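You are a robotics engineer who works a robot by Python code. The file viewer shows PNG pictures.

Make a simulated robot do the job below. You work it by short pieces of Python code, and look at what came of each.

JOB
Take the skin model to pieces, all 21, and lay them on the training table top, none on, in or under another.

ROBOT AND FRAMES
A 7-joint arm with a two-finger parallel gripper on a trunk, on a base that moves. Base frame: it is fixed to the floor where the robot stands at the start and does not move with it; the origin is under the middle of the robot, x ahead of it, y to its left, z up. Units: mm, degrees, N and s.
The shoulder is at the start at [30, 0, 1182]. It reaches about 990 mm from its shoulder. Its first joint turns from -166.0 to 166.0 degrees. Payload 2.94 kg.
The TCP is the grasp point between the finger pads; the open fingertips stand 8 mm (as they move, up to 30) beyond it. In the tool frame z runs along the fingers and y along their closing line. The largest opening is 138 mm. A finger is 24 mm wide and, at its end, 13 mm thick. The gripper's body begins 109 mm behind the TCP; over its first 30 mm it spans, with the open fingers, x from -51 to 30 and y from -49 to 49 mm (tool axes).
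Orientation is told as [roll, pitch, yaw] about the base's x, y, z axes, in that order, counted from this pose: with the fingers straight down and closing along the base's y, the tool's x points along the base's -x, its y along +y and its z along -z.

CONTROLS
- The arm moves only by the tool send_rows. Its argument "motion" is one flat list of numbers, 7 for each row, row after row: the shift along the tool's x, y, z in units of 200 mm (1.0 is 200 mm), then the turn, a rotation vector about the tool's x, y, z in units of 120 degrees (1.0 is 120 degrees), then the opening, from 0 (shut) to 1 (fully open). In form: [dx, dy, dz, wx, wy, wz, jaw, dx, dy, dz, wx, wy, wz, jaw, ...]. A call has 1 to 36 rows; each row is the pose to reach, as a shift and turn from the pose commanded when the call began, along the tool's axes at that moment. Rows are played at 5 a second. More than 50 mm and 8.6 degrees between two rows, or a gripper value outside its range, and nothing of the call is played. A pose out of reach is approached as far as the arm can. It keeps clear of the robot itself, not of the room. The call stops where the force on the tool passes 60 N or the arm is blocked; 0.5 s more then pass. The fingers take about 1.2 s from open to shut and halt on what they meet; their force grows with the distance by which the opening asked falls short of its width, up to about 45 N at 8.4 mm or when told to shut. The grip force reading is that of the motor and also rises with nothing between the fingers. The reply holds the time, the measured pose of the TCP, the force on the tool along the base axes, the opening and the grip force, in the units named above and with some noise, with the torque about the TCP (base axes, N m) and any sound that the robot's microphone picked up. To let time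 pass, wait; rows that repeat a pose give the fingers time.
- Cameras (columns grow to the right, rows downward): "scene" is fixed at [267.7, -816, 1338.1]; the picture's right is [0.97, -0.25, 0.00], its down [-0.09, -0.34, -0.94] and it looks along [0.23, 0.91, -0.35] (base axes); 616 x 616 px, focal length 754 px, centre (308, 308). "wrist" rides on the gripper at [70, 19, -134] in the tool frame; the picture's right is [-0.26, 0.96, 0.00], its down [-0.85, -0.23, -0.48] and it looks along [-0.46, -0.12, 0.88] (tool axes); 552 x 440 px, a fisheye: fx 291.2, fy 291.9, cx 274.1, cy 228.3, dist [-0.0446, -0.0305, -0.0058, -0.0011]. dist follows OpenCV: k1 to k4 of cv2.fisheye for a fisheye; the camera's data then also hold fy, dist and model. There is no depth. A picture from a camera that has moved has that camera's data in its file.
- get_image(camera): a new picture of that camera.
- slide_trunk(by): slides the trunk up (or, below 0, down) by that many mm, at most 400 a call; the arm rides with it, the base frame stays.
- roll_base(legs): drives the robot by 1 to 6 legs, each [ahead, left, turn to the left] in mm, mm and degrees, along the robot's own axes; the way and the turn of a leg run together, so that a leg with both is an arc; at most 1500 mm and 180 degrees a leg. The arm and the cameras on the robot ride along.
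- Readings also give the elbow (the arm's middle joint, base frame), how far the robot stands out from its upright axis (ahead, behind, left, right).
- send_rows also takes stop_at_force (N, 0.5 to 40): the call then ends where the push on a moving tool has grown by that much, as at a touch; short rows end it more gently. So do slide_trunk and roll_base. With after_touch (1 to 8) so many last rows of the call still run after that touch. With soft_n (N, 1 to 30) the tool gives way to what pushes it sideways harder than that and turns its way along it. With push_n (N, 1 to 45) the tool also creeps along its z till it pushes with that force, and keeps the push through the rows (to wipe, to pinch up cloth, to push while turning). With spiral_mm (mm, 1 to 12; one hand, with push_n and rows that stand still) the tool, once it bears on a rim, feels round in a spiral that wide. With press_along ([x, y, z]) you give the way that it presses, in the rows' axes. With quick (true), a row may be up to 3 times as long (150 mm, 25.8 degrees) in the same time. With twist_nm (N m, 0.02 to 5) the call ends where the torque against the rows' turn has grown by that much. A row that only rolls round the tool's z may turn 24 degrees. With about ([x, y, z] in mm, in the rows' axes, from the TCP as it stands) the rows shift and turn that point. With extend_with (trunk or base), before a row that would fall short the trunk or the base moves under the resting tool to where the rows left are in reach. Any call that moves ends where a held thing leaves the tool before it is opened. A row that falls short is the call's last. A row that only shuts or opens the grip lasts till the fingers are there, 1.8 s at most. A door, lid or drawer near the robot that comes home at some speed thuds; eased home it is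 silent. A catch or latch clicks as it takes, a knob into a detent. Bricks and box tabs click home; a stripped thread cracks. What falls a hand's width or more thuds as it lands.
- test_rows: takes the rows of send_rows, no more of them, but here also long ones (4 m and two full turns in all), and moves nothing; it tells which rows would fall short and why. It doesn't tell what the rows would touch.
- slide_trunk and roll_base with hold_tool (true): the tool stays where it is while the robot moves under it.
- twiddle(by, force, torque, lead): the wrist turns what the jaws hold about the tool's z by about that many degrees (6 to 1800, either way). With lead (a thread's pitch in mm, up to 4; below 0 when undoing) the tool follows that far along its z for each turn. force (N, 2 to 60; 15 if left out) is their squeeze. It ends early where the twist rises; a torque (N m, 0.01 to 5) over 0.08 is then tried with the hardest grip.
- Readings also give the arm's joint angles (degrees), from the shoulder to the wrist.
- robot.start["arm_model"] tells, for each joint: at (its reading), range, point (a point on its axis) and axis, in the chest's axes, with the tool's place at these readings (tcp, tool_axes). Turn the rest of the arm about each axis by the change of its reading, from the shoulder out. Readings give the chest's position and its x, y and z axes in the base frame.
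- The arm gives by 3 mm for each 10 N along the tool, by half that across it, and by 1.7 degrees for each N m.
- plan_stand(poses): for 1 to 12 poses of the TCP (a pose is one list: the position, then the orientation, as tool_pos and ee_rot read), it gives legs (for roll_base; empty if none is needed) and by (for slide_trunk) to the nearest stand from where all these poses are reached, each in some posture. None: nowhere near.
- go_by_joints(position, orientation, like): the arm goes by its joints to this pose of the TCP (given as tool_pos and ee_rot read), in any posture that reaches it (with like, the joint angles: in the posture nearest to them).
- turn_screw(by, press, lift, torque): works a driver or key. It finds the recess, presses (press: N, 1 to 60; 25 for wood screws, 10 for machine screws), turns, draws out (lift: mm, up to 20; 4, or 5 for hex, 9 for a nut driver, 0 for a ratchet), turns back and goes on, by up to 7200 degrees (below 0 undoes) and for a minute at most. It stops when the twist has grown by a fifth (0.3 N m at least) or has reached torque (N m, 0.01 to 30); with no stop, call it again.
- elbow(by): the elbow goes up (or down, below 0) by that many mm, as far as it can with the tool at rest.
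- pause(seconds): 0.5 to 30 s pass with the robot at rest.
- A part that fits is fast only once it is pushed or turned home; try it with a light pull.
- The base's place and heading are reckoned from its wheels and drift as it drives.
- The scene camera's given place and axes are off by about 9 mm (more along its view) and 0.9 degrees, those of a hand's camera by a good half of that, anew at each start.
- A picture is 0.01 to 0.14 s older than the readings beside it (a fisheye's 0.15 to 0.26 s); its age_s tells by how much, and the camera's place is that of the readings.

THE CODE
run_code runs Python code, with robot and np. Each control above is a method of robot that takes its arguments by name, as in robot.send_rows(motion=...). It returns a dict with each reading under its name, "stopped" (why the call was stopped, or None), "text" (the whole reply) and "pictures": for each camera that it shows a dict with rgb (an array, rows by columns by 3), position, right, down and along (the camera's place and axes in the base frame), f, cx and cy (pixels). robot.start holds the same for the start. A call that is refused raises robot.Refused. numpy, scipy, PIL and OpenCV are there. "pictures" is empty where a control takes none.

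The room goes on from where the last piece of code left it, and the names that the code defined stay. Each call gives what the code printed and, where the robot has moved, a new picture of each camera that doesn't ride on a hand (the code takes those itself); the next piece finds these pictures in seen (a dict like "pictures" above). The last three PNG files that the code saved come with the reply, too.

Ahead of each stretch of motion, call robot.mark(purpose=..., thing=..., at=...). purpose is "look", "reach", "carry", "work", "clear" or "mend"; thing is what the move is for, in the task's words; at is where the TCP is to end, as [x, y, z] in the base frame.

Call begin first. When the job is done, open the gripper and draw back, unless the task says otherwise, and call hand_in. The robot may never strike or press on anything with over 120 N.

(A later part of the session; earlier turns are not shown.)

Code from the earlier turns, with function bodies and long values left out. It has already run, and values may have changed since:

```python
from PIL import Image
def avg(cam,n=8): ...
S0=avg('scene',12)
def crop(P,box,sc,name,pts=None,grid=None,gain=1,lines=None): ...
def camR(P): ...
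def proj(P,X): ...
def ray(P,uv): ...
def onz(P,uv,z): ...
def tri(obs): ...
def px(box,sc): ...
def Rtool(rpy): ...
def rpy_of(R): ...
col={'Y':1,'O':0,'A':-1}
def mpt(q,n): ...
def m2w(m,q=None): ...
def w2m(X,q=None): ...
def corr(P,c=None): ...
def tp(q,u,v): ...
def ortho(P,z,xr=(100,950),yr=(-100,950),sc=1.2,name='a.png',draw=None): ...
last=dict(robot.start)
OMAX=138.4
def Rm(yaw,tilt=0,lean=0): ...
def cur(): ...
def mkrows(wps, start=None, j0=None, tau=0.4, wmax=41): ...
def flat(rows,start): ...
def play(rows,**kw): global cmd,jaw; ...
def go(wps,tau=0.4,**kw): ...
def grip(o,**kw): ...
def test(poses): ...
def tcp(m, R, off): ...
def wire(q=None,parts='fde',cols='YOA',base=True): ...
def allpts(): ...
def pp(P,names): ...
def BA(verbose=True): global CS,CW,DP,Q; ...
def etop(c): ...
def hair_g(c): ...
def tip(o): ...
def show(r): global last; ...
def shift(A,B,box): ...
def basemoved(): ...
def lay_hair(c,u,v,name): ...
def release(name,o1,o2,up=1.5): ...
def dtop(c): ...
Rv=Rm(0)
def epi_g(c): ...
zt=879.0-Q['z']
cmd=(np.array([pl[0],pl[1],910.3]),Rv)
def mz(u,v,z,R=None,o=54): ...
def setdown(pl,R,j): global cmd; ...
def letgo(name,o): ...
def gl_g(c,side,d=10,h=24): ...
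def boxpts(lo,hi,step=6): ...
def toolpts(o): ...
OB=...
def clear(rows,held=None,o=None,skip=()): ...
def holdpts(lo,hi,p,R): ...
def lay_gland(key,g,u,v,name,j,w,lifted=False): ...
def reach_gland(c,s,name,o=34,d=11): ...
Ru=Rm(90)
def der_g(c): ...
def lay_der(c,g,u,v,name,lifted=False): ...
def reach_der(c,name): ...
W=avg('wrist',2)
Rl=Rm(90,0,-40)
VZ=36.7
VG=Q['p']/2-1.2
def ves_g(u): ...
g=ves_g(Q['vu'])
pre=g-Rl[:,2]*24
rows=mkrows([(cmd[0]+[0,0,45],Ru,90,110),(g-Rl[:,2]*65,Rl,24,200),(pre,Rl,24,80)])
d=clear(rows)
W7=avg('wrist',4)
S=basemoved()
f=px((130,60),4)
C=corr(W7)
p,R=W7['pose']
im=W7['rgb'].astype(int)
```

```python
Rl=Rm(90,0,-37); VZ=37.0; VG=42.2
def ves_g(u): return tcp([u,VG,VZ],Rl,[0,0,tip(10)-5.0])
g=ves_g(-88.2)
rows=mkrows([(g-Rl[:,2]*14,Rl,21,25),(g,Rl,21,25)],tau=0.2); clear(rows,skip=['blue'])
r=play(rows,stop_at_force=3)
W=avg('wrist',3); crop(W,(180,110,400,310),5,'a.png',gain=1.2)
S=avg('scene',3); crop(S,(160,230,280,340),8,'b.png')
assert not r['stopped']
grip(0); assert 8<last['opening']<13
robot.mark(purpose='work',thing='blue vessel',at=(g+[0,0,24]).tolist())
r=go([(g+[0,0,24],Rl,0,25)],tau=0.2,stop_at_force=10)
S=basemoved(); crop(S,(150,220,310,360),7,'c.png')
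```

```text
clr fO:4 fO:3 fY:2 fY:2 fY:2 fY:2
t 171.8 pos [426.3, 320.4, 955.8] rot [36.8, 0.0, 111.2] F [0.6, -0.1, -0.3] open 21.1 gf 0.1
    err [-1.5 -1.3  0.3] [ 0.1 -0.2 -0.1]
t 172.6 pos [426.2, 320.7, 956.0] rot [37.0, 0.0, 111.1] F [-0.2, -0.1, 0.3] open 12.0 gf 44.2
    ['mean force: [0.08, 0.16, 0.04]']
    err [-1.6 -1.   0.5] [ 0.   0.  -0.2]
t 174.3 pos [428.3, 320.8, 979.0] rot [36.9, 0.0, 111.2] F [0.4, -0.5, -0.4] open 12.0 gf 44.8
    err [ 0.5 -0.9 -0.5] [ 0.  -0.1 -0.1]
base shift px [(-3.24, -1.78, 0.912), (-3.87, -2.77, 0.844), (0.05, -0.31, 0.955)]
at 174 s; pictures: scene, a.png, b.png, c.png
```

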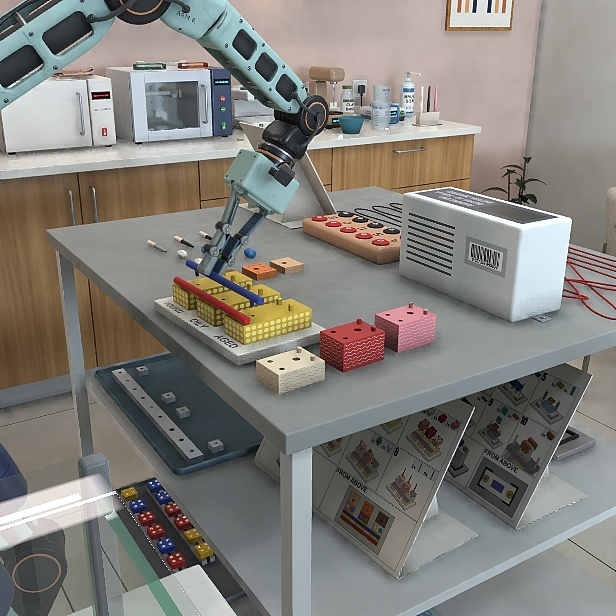

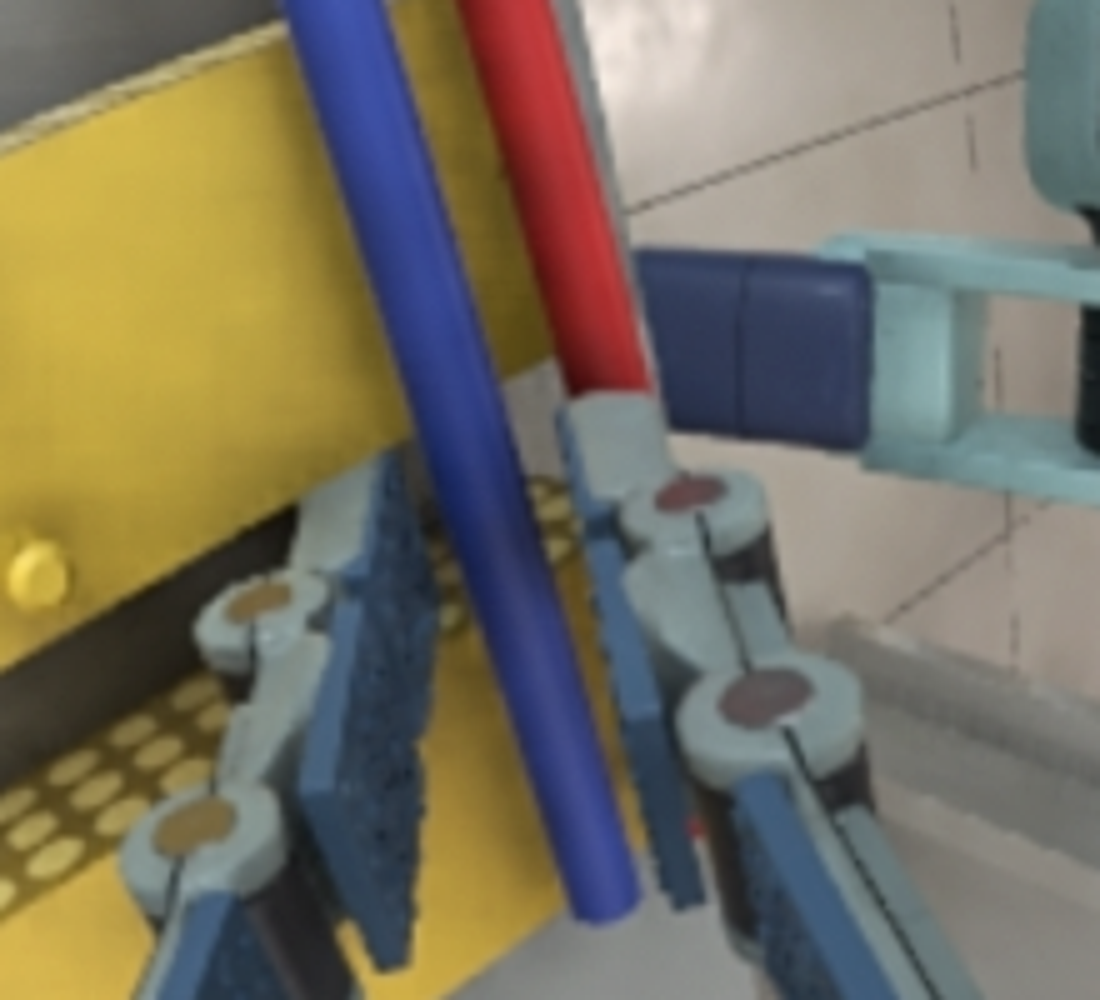

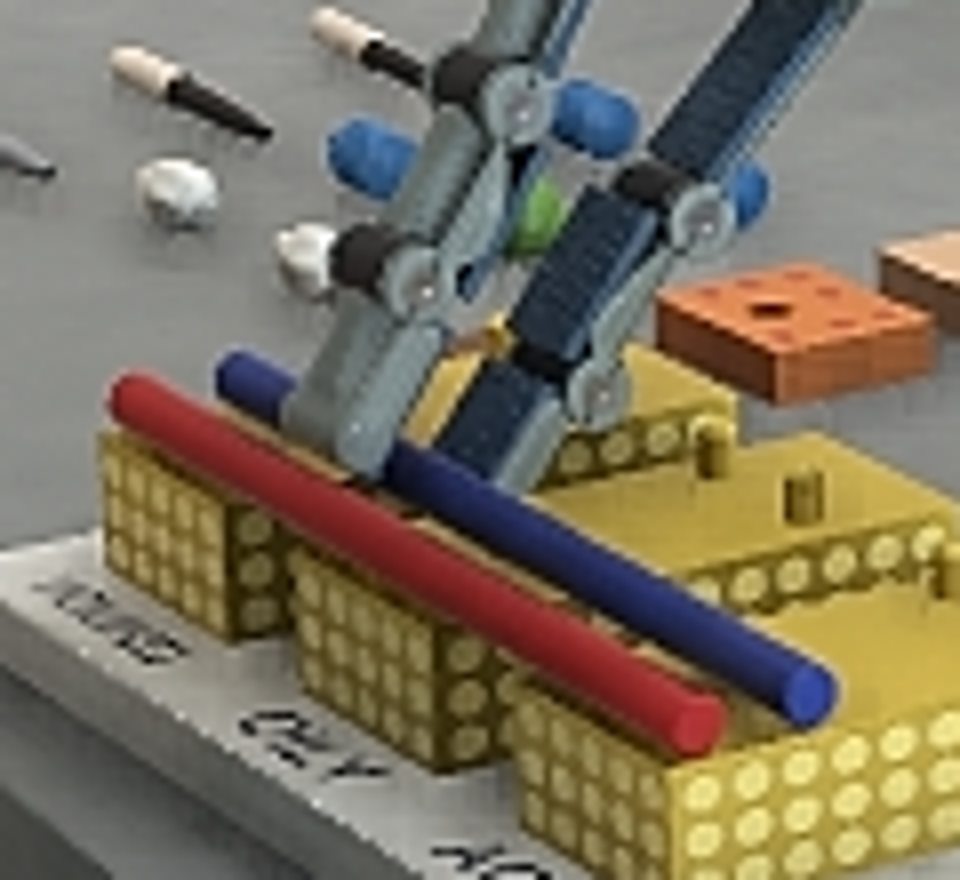

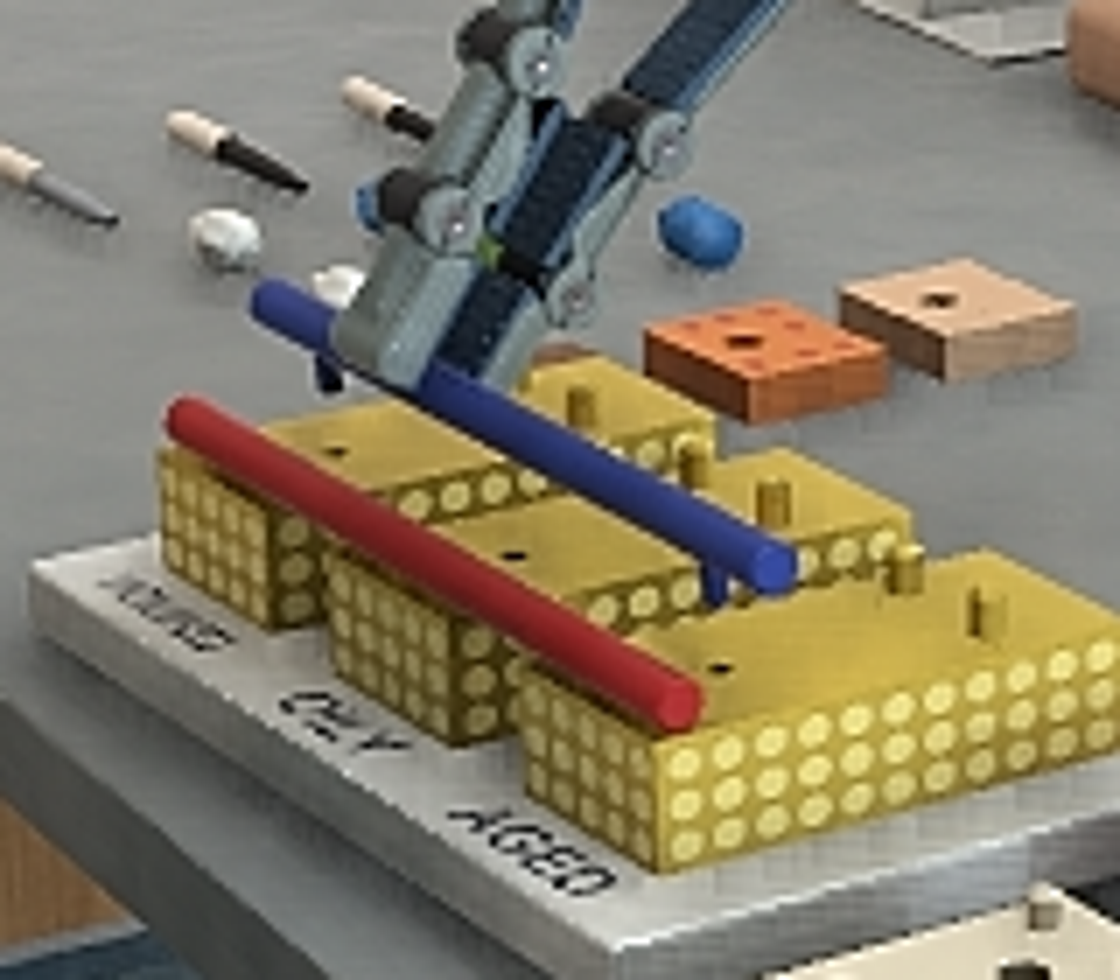

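```python
Rq=Rm(90,0,20); VO=[0,0,tip(10)-5.0]
def lay_ves(key,g,u0,u,name,lifted=False):
    global cmd
    lo,hi=OB.pop(key); H=np.vstack([holdpts(lo,hi,g,Rl)]+[holdpts([u0-3,s*83-3,20],[u0+3,s*83+3,32],g,Rl) for s in(1,-1)])
    pl=tcp([u,335,zt+11.5],Rq,VO); Ri=Rm(90,0,15)
    wp=[(g+[0,0,30],Rl,0,45)]
    wp+=[(tcp([(u0+u)/2-8,300,66],Ri,VO),Ri,0,200),(pl+[0,0,35],Rq,0,150),(pl+[0,0,4],Rq,0,70)]
    rows=mkrows(wp); d=clear(rows,H,12); assert d[3:].min()>6
    robot.mark(purpose='carry',thing=name,at=pl.tolist())
    r=play(rows); assert not r['stopped']
    setdown(pl,Rq,0); release(name,18,26,2.5)
    OB['L'+key]=([u-10,184,zt],[u+16,402,zt+12])
lay_ves('blue',g,-88.2,-35,'blue vessel',True)
W=avg('wrist',2); crop(W,(120,20,420,380),2.5,'a.png',gain=1.2)
g=ves_g(-112.1)
rows=mkrows([(cmd[0]-Rq[:,2]*40,Rq,26,90),(g-Rl[:,2]*50,Rl,22,200),(g-Rl[:,2]*20,Rl,22,70)]); d=clear(rows); assert d[2:].min()>3
robot.mark(purpose='reach',thing='red vessel',at=g.tolist())
play(rows)
W8=avg('wrist',4); W8['pose']=cur(); crop(W8,(130,60,430,330),4,'b.png',gain=1.2,pts=pp(W8,['fObl','fOfl','fOfr','fObr','fYfr','fYbr','fYfl','rA','rY']))
S=basemoved(); crop(S,(100,210,330,350),5,'c.png')
```

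```text
clr fY:16 fY:18 fO:19 fO:18 fY:21 fY:19 fY:21 fY:34 fY:49 base:50 e35:40 e35:33 e35:32 e35:32
t 177.6 pos [351.2, 604.3, 917.6] rot [-19.8, -0.2, 111.2] F [-0.2, 1.1, -0.4] open 12.0 gf 45.2
    err [ 0.7 -1.6  1.2] [ 0.1  0.3 -0.1]
t 178.9 pos [350.6, 605.3, 912.7] rot [-19.8, -0.1, 111.3] F [-0.9, 0.1, 0.6] open 12.0 gf 44.6
    ["stopped in row 4: the force on the tool changed by as much as was asked; the commanded pose now lies on the row's line, as far along as the tool got"]
dz [ 0.1 -0.6  0.3]
t 180.2 pos [350.4, 606.8, 914.2] rot [-20.1, 0.0, 111.3] F [-0.4, -0.1, 2.1] open 25.5 gf 0.0
    err [-0.1  0.9 -0.8] [ 0.  -0.1 -0. ]
  clr Lblue:2 Lblue:10 Lblue:26 Lblue:38 Lblue:44 Lblue:47 Lblue:50 fY:32 qY:16 fY:23 fY:23 fY:15 fY:7 fY:5
t 183.4 pos [415.4, 317.3, 969.8] rot [37.0, -0.1, 111.4] F [0.5, 0.2, -0.5] open 22.5 gf 0.0
    err [-1.4 -0.1 -1.7] [0.1 0.  0.1]
base shift px [(-3.23, -1.79, 0.913), (-3.95, -2.77, 0.845), (0.07, -0.28, 0.954)]
at 183 s; pictures: scene, a.png, b.png, c.png
```

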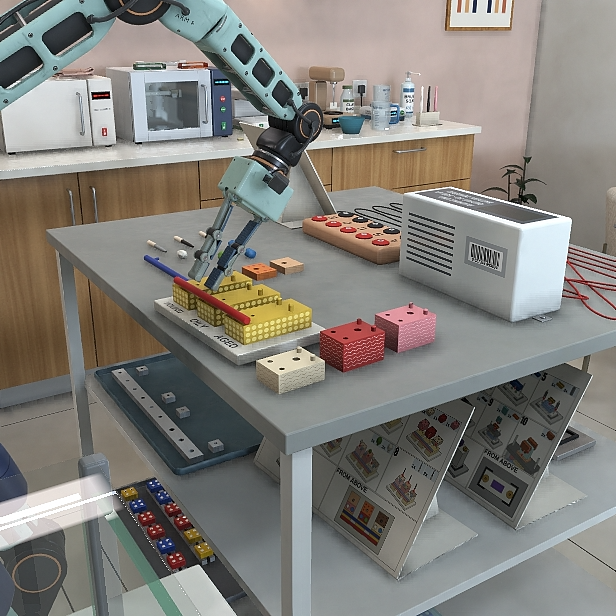

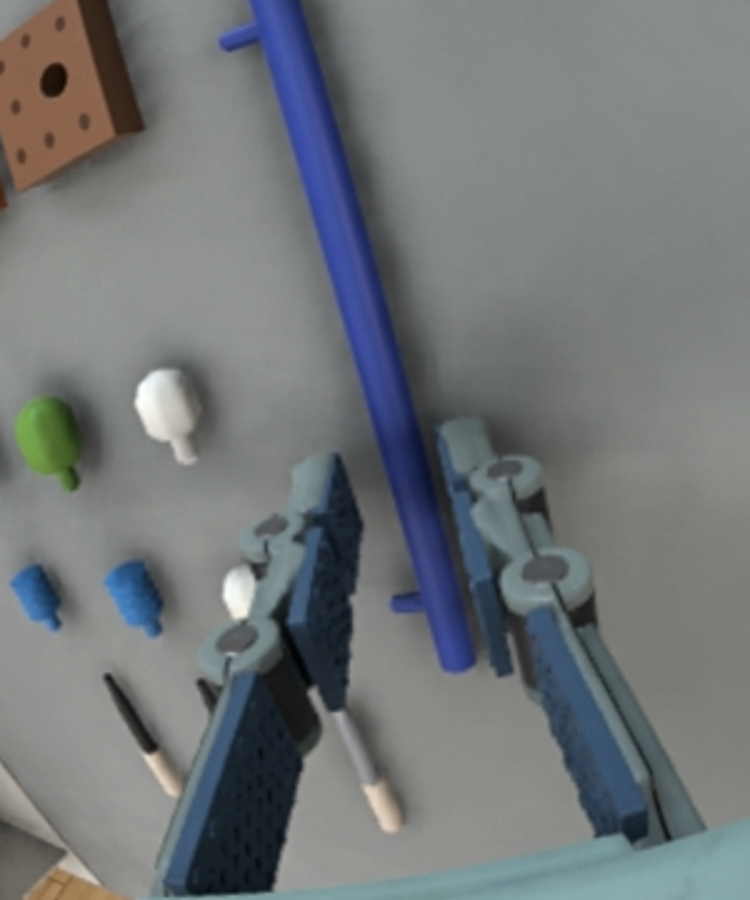

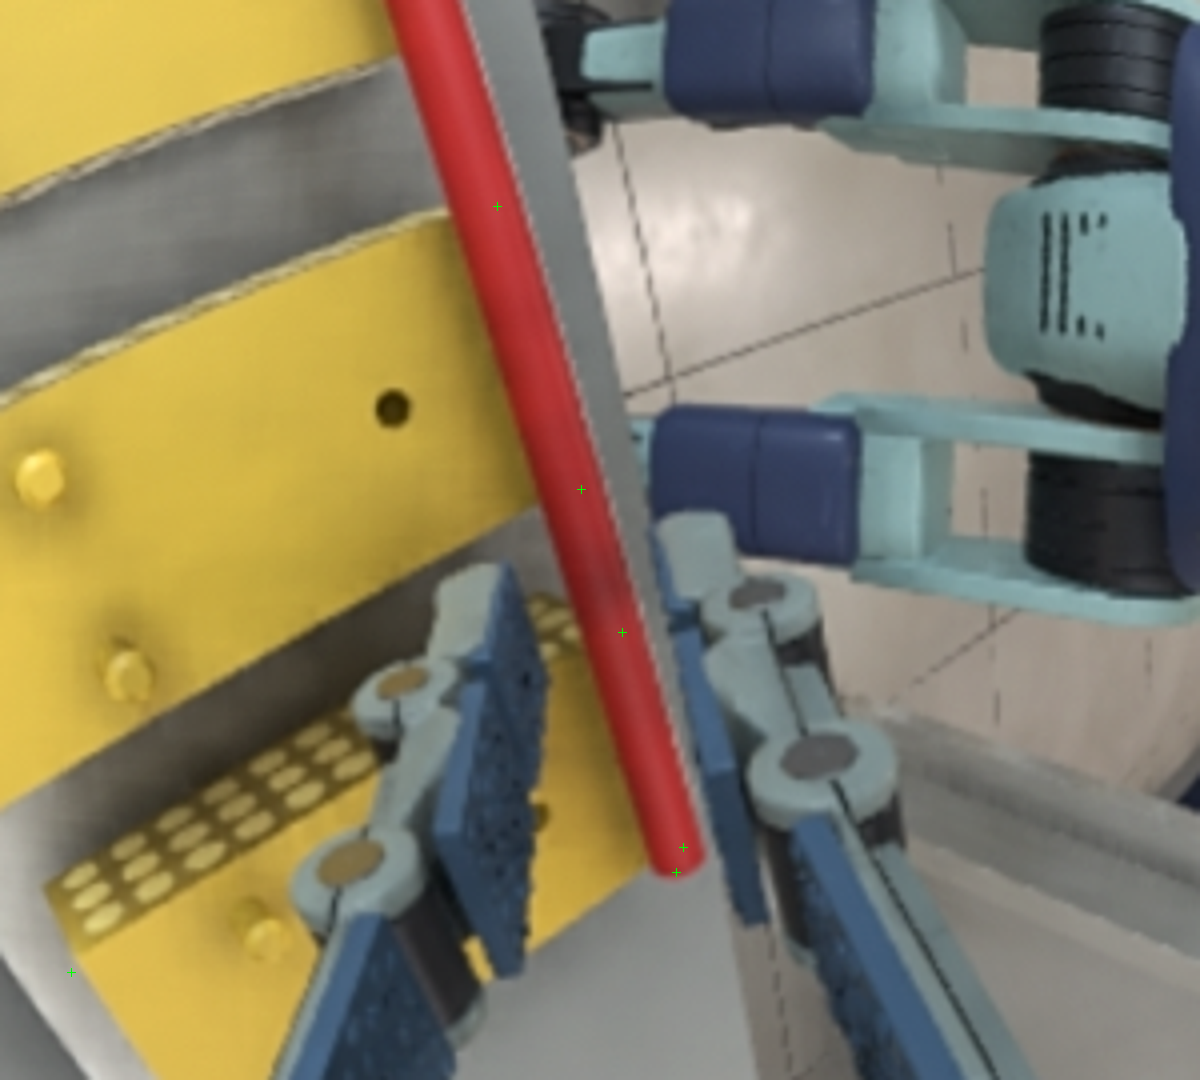

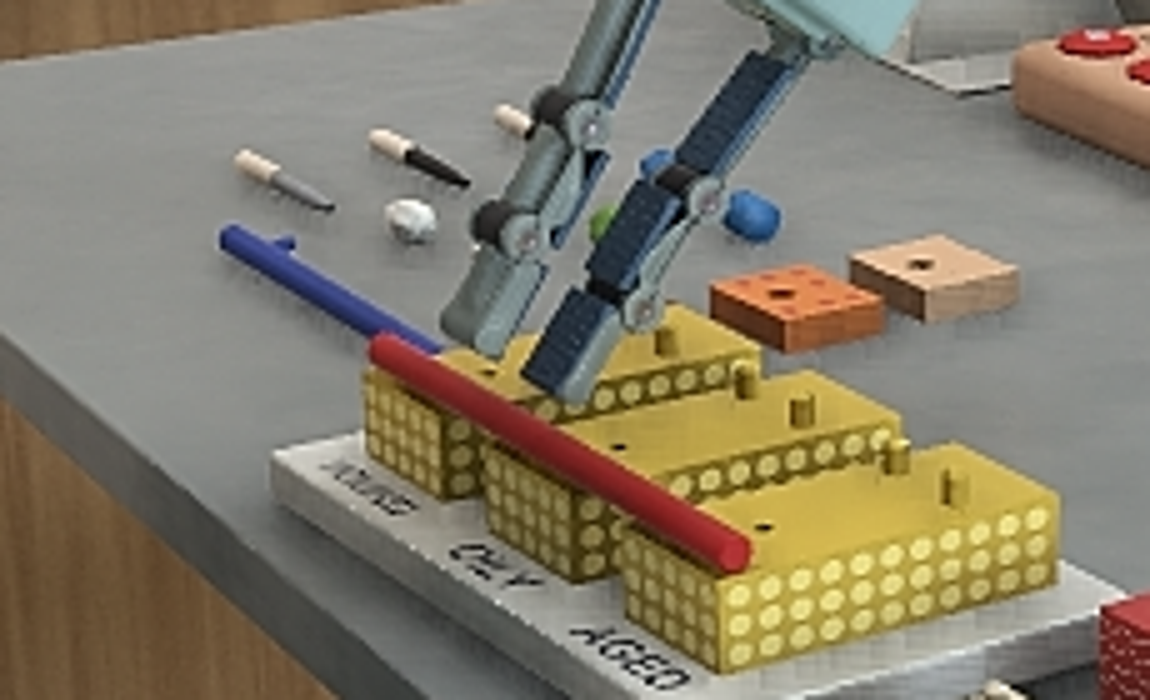

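```python
r=go([(g,Rl,22,25)],tau=0.2,stop_at_force=3); assert not r['stopped']
grip(0); assert 8<last['opening']<13.5
_rel=release
def release(name,o1,o2,up=1.5): return _rel(name,o1,o2,3.5)
lay_ves('red',g,-112.1,-85,'red vessel')
release=_rel
W=avg('wrist',2); crop(W,(120,20,420,380),2.5,'a.png',gain=1.2)
def fat_g(c): return mz(-Q['Lf']/2,Q['p']*col[c],9)
g=fat_g('Y')
rows=mkrows([(cmd[0]-Rq[:,2]*40,Rq,26,90),(g+[0,0,55],Rv,70,200),(g,Rv,70,70)]); d=clear(rows); assert d[2:].min()>3
robot.mark(purpose='reach',thing='fat block of the young skin',at=g.tolist())
play(rows)
W=avg('wrist',2); crop(W,(100,30,500,380),2.5,'b.png',gain=1.2)
S=basemoved(); crop(S,(100,210,330,350),5,'c.png')
```

```text
t 184.7 pos [404.9, 312.5, 953.9] rot [36.9, 0.0, 111.2] F [0.4, 0.5, -0.3] open 22.5 gf 0.1
    err [-0.7 -0.5 -1.6] [ 0.  -0.1 -0.1]
t 185.4 pos [404.8, 312.5, 953.8] rot [36.9, 0.0, 111.2] F [-0.2, -0.2, 0.1] open 12.1 gf 44.9
    ['mean force: [-0.2, 0.42, 0.31]']
    err [-0.8 -0.5 -1.7] [ 0.  -0.1 -0.1]
  clr fY:0 fY:0 fY:8 fA:16 fY:19 fO:18 fO:18 fY:18 fY:19 fY:29 fY:43 base:51 Lblue:36 Lblue:26 Lblue:22 Lblue:21
t 188.9 pos [304.0, 587.3, 915.7] rot [-19.7, -0.1, 111.1] F [0.6, -0.2, -0.5] open 12.1 gf 44.4
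    err [ 0.1 -0.4 -0.7] [-0.   0.3 -0.2]
t 190.2 pos [303.8, 588.6, 912.1] rot [-19.7, -0.1, 111.1] F [0.0, -0.1, 0.5] open 12.1 gf 44.8
    ["stopped in row 4: the force on the tool changed by as much as was asked; the commanded pose now lies on the row's line, as far along as the tool got"]
dz [-0.1  0.9 -0.3]
t 190.8 pos [305.3, 586.5, 914.3] rot [-19.7, -0.1, 111.1] F [-0.4, -0.1, 0.4] open 25.0 gf 0.0
    err [ 1.4 -1.2 -1.1] [-0.   0.3 -0.2]
  clr Lred:2 Lred:10 Lred:25 Lred:33 Lred:36 Lred:38 Lred:40 Lred:43 Lred:47 fY:45 fY:29 qY:18 qY:19 qY:22 qY:22 qY:18 fY:11 fY:8 qO:7 qO:7
t 195.2 pos [426.9, 364.1, 937.8] rot [-0.1, 0.0, 21.4] F [0.3, -0.3, 0.2] open 69.8 gf 0.1
    err [ 0.4 -1.4 -0.8] [-0.1 -0.   0.1]
base shift px [(-3.32, -1.7, 0.915), (-3.89, -2.76, 0.844), (-0.15, 0.86, 0.856)]
at 195 s; pictures: scene, a.png, b.png, c.png
```

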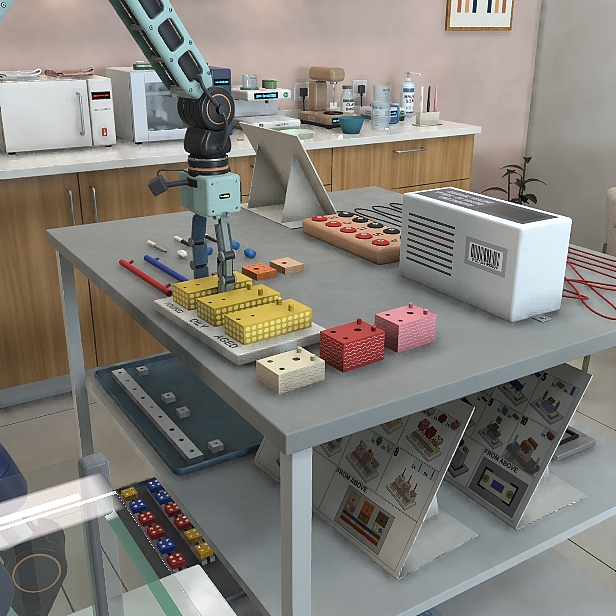

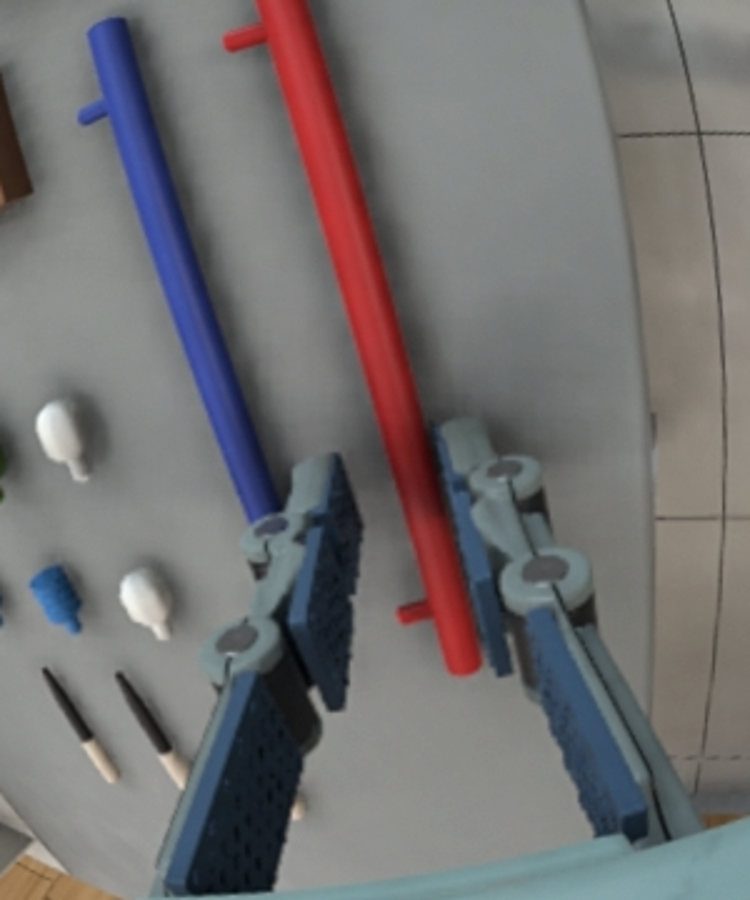

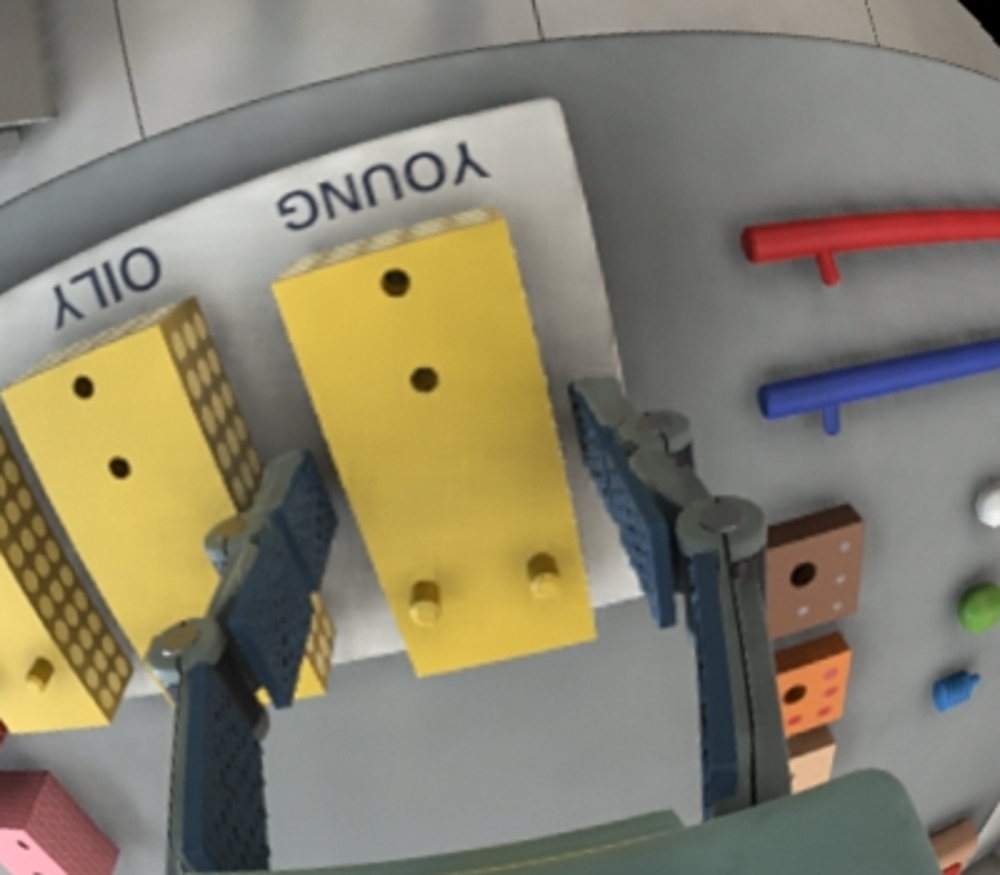

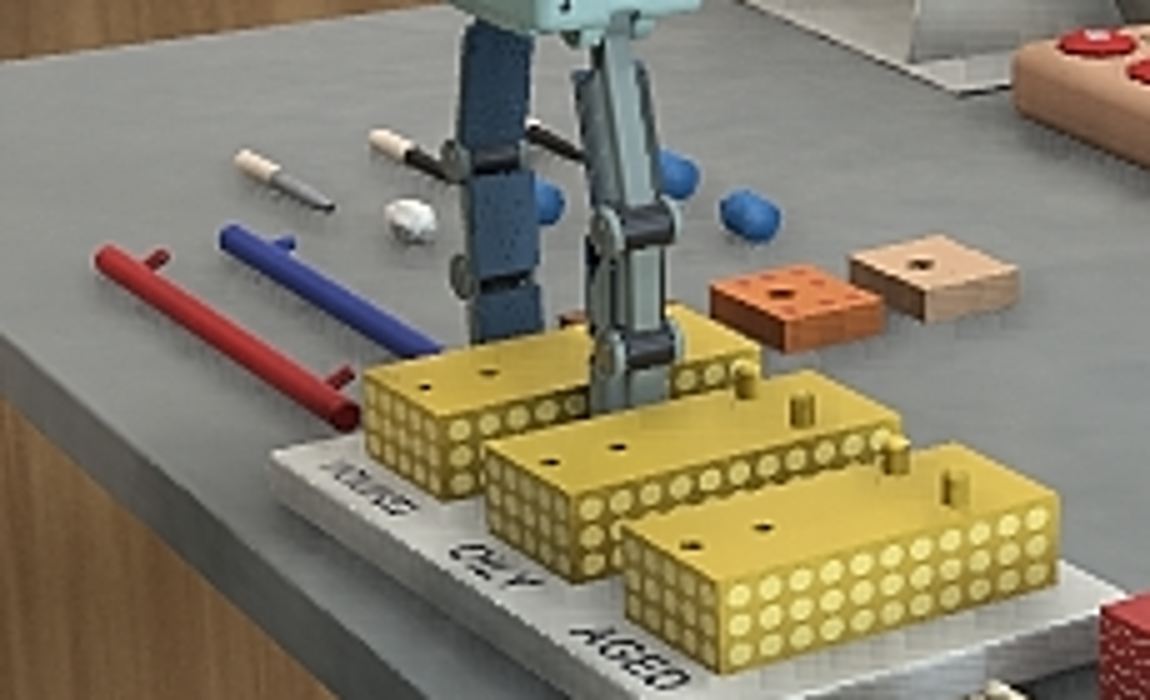

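```python
grip(44); assert 51<last['opening']<57
robot.mark(purpose='work',thing='fat block of the young skin',at=(g+[0,0,28]).tolist())
r=go([(g+[0,0,28],Rv,44,40)])
S=avg('scene',3); crop(S,(140,220,330,370),6,'c.png')
W=avg('wrist',2); crop(W,(100,30,500,380),2.5,'b.png',gain=1.2)
```

```text
t 196.2 pos [425.8, 366.0, 938.4] rot [0.2, 0.0, 21.2] F [-1.3, 2.5, 0.0] open 53.4 gf 42.6
    ['mean force: [-0.69, 1.62, 0.26]']
    err [-0.7  0.5 -0.2] [ 0.2  0.1 -0.1]
t 197.9 pos [426.8, 364.3, 965.8] rot [0.1, 0.0, 21.2] F [-0.7, -0.2, -1.7] open 53.4 gf 42.1
    err [ 0.3 -1.2 -0.8] [ 0.1  0.  -0.1]
at 198 s; pictures: scene, c.png, b.png
```

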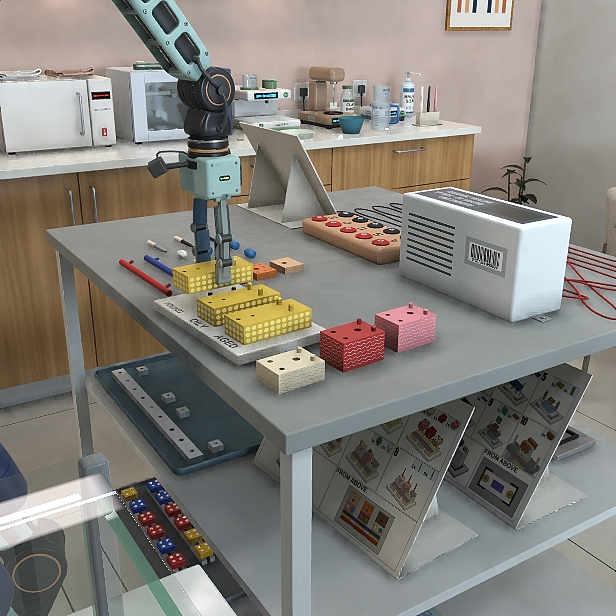

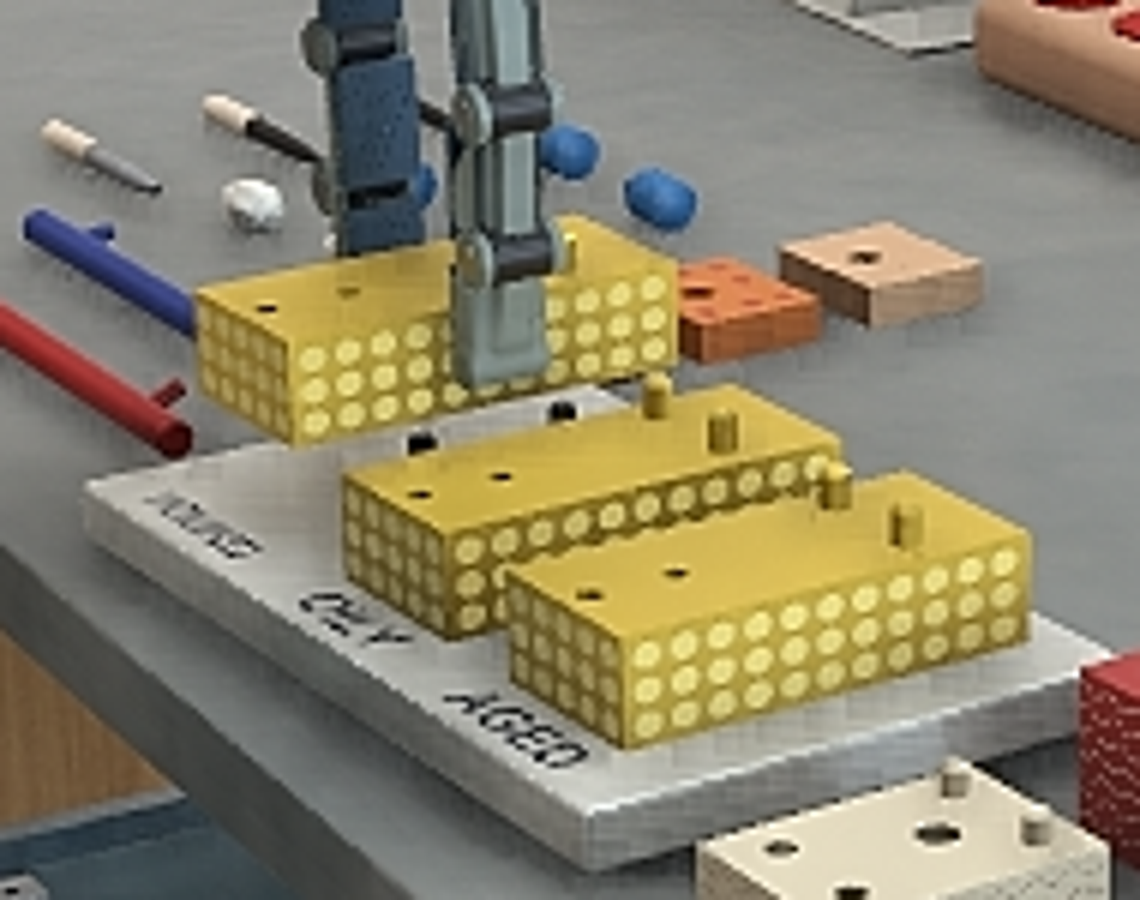

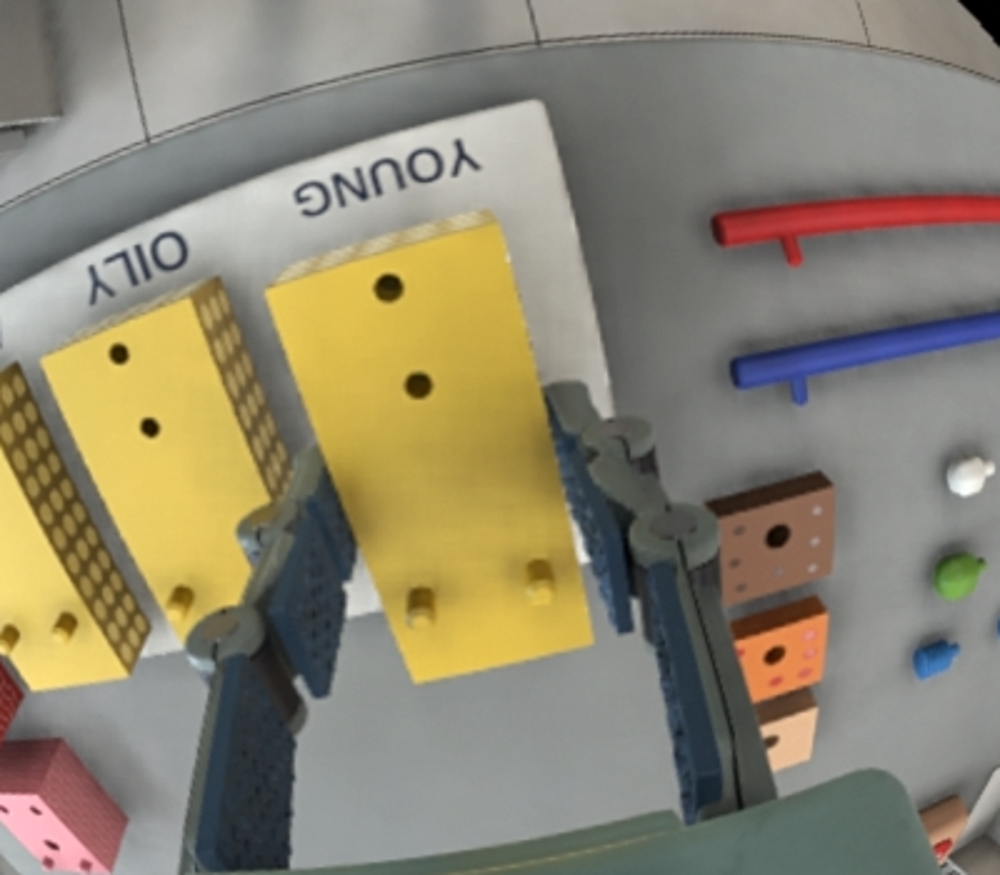

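```python
for c in 'YOA':
    v=Q['p']*col[c]; OB['k'+c]=([-95,v-6,0],[-25,v+6,12])
def fat_g(c): return mz(-Q['Lf']/2,Q['p']*col[c]+1,9)
def lay_fat(c,g,u,v,name,lifted=False):
    lo,hi=OB.pop('f'+c); OB.pop('q'+c); H=holdpts(lo,hi,g,Rv)
    pl=mz(u,v,zt+9)
    wp=[] if lifted else [(g+[0,0,30],Rv,44,50)]
    wp+=[(mz(u-30,v,38),Rv,44,200),(pl+[0,0,34],Rv,44,140),(pl+[0,0,4],Rv,44,70)]
    rows=mkrows(wp); d=clear(rows,H,54); assert d[3:].min()>6
    robot.mark(purpose='carry',thing=name,at=pl.tolist())
    r=play(rows); assert not r['stopped']
    setdown(pl,Rv,44); letgo(name,70)
    OB['Lf'+c]=([u-60,v-27,zt],[u+60,v+27,zt+30]); OB['Lq'+c]=([u+25,v-21,zt],[u+42,v+21,zt+42])
def reach_fat(c,name):
    g=fat_g(c); a=cmd[0]+[0,0,52]; b=g+[0,0,46]; m=(a+b)/2; m[2]=b[2]+4
    rows=mkrows([(a,Rv,70,110),(m,Rv,70,200),(b,Rv,70,200),(g,Rv,70,70)]); d=clear(rows); assert d.min()>4
    robot.mark(purpose='reach',thing=name,at=g.tolist())
    r=play(rows); assert not r['stopped']; return g
lay_fat('Y',g,110,97,'fat block of the young skin',True)
g=reach_fat('O','fat block of the oily skin')
grip(44); assert 51<last['opening']<57
lay_fat('O',g,110,3,'fat block of the oily skin')
g=reach_fat('A','fat block of the aged skin')
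S=avg('scene',3); crop(S,(110,210,450,400),3.5,'c.png')
W=avg('wrist',2); crop(W,(100,30,500,380),2.5,'b.png',gain=1.2)
```

```text
clr kY:16 kY:16 kY:17 kY:27 base:27 base:34 e100:33 e100:31 e100:31
t 200.1 pos [579.7, 439.2, 921.3] rot [0.1, 0.0, 21.2] F [-0.9, -0.5, -1.2] open 53.4 gf 42.3
    err [ 0.2 -0.5 -0.3] [ 0.1  0.  -0.1]
t 201.2 pos [580.2, 438.6, 918.4] rot [0.1, 0.0, 21.2] F [-0.1, -0.5, -0.5] open 53.4 gf 42.2
    ["stopped in row 3: the force on the tool changed by as much as was asked; the commanded pose now lies on the row's line, as far along as the tool got"]
dz [ 0.7 -1.1  0.8]
t 202.0 pos [580.2, 438.6, 918.4] rot [0.1, 0.0, 21.2] F [0.1, 0.4, 1.0] open 70.4 gf 0.0
    ['mean force: [0.11, -0.19, -0.19]']
    err [ 0.7 -1.1  0.2] [ 0.1  0.  -0.1]
  clr LfY:8 LfY:8 LqY:22 LfY:36 LfY:44 fO:32 qO:18 qO:15 qO:14 fO:10 fO:7 fO:7 fA:7
t 204.9 pos [456.4, 288.4, 940.3] rot [0.1, 0.1, 21.2] F [-0.4, -0.1, -0.6] open 69.8 gf 0.0
    err [-0.  -0.3  1.7] [ 0.1  0.1 -0.1]
t 205.9 pos [456.3, 288.4, 940.3] rot [0.0, 0.0, 21.3] F [-0.2, 0.1, -0.2] open 53.4 gf 40.2
    ['mean force: [0.03, 0.36, 0.17]']
    err [-0.1 -0.3  1.7] [ 0.  0. -0.]
  clr kO:0 kO:0 kO:8 kO:15 kO:18 kO:17 kO:27 base:27 LfY:29 LfY:27 LfY:22 LfY:20
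t 208.6 pos [614.4, 352.4, 921.8] rot [0.1, 0.0, 21.3] F [-0.5, 0.0, -2.1] open 53.4 gf 40.8
    err [0.7 0.3 0.2] [ 0.1  0.  -0. ]
t 209.7 pos [614.4, 351.0, 919.8] rot [0.1, 0.0, 21.3] F [0.0, 0.3, -2.7] open 53.4 gf 40.6
    ["stopped in row 3: the force on the tool changed by as much as was asked; the commanded pose now lies on the row's line, as far along as the tool got"]
dz [ 0.7 -1.1  2.2]
t 210.3 pos [614.6, 351.1, 920.0] rot [0.1, 0.0, 21.3] F [0.5, 0.3, 0.4] open 70.4 gf 0.0
    ['mean force: [-0.15, 0.21, -0.79]']
    err [ 0.9 -1.   0.4] [ 0.1  0.  -0. ]
  clr LfO:8 LfO:8 LqO:23 LfO:36 LfO:44 fA:32 qA:17 qA:15 qA:14 fA:10 fA:7 fA:7 fA:7
t 213.2 pos [486.3, 210.8, 938.8] rot [0.1, 0.0, 21.3] F [-0.1, 0.0, 0.5] open 70.4 gf 0.1
    err [-0.5 -0.1  0.2] [ 0.1  0.  -0. ]
at 213 s; pictures: scene, c.png, b.png
```

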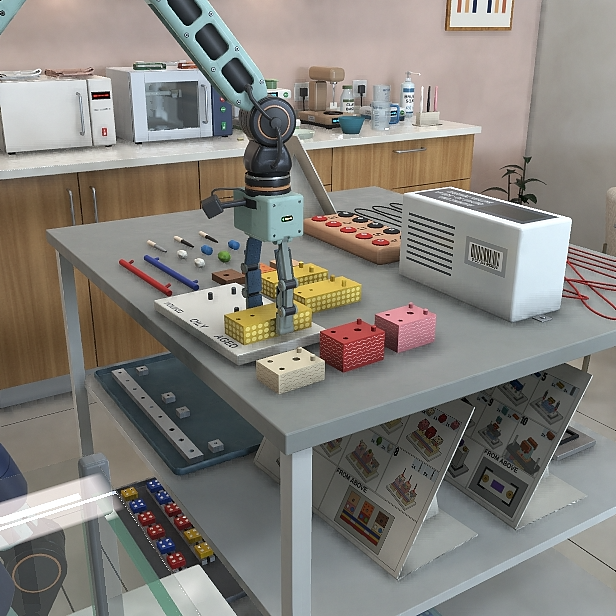

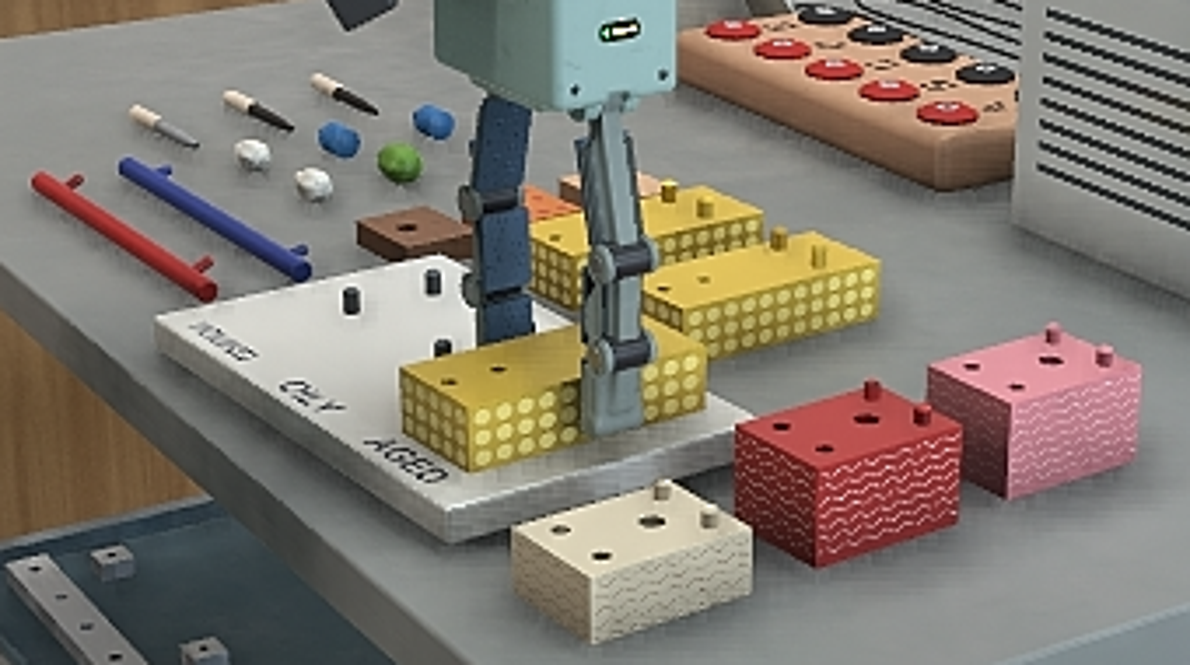

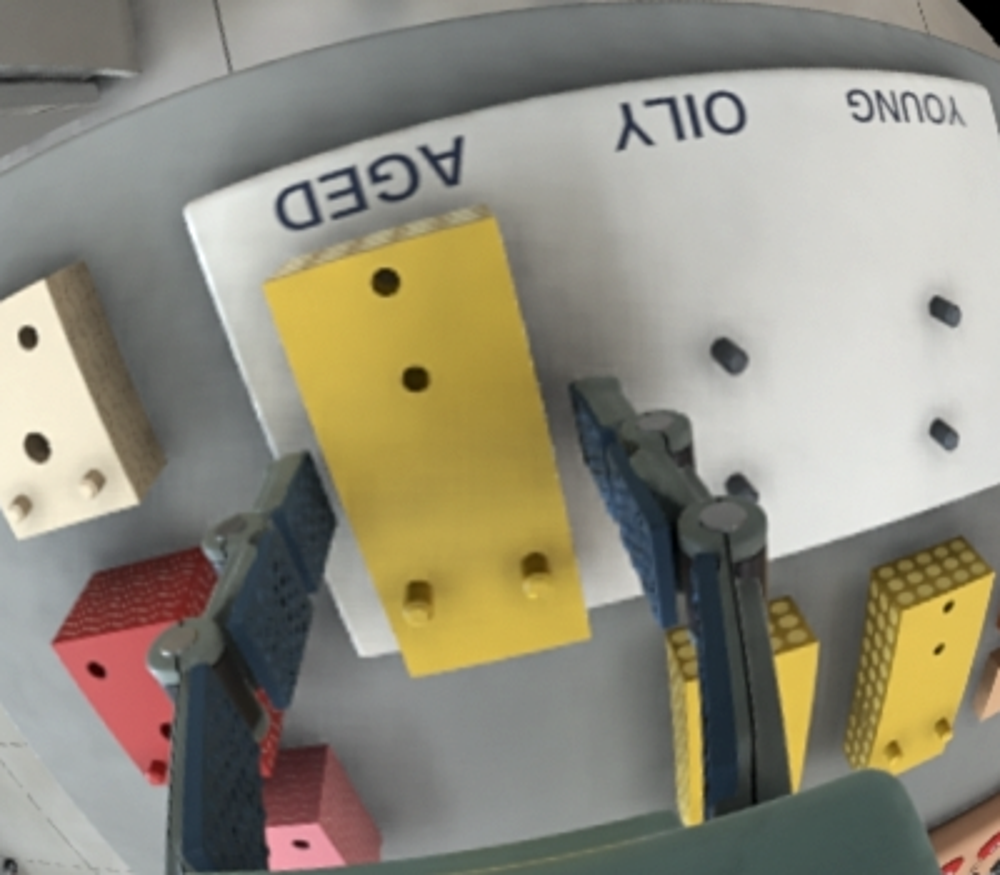

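```python
grip(44); assert 51<last['opening']<57
lay_fat('A',g,110,-91,'fat block of the aged skin')
end=np.array([400,400,1200.])
robot.mark(purpose='clear',thing='skin model',at=end.tolist())
go([(cmd[0]+[0,0,60],Rv,70,110),(end,Rv,OMAX,220)])
SF=avg('scene',6); crop(SF,(105,210,450,405),4,'a.png')
WF=avg('wrist',6); crop(WF,(60,80,510,400),3,'b.png',gain=1.15)
d=np.abs(SF['rgb'].astype(float)*S0['rgb'].mean()/SF['rgb'].mean()-S0['rgb']).max(2); Image.fromarray(np.clip(d*3,0,255).astype(np.uint8)).resize((924,924)).save('c.png')
```

```text
t 214.4 pos [486.2, 210.7, 938.9] rot [0.1, 0.0, 21.3] F [-0.7, -1.1, 1.0] open 53.5 gf 40.4
    ['mean force: [0.23, -0.32, 0.25]']
    err [-0.6 -0.2  0.3] [ 0.1  0.  -0. ]
  clr kA:0 kA:0 kA:8 kA:15 kA:18 kA:17 kA:27 base:27 LfO:29 LfO:27 LfO:22 LfO:20
t 217.2 pos [648.6, 263.5, 921.2] rot [0.1, 0.0, 21.3] F [0.2, 1.0, -0.7] open 53.5 gf 40.3
    err [ 0.8 -1.1 -0.4] [ 0.1  0.  -0. ]
t 218.4 pos [649.4, 264.9, 917.2] rot [0.1, 0.0, 21.3] F [-0.2, -0.3, -1.8] open 53.5 gf 40.2
    ["stopped in row 3: the force on the tool changed by as much as was asked; the commanded pose now lies on the row's line, as far along as the tool got"]
dz [ 1.6  0.3 -0.4]
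t 219.0 pos [648.4, 264.0, 917.7] rot [0.1, 0.0, 21.3] F [0.5, -0.5, 0.8] open 70.9 gf 0.2
    ['mean force: [0.3, 0.13, -0.1]']
    err [ 0.6 -0.6  0.7] [ 0.1  0.  -0. ]
t 222.0 pos [400.8, 399.5, 1202.6] rot [-0.2, -0.1, 21.2] F [-0.3, 0.5, 0.3] open 137.8 gf 0.0
    err [ 0.8 -0.5  2.6] [-0.2 -0.2 -0.1]
at 222 s; pictures: scene, a.png, b.png, c.png
```

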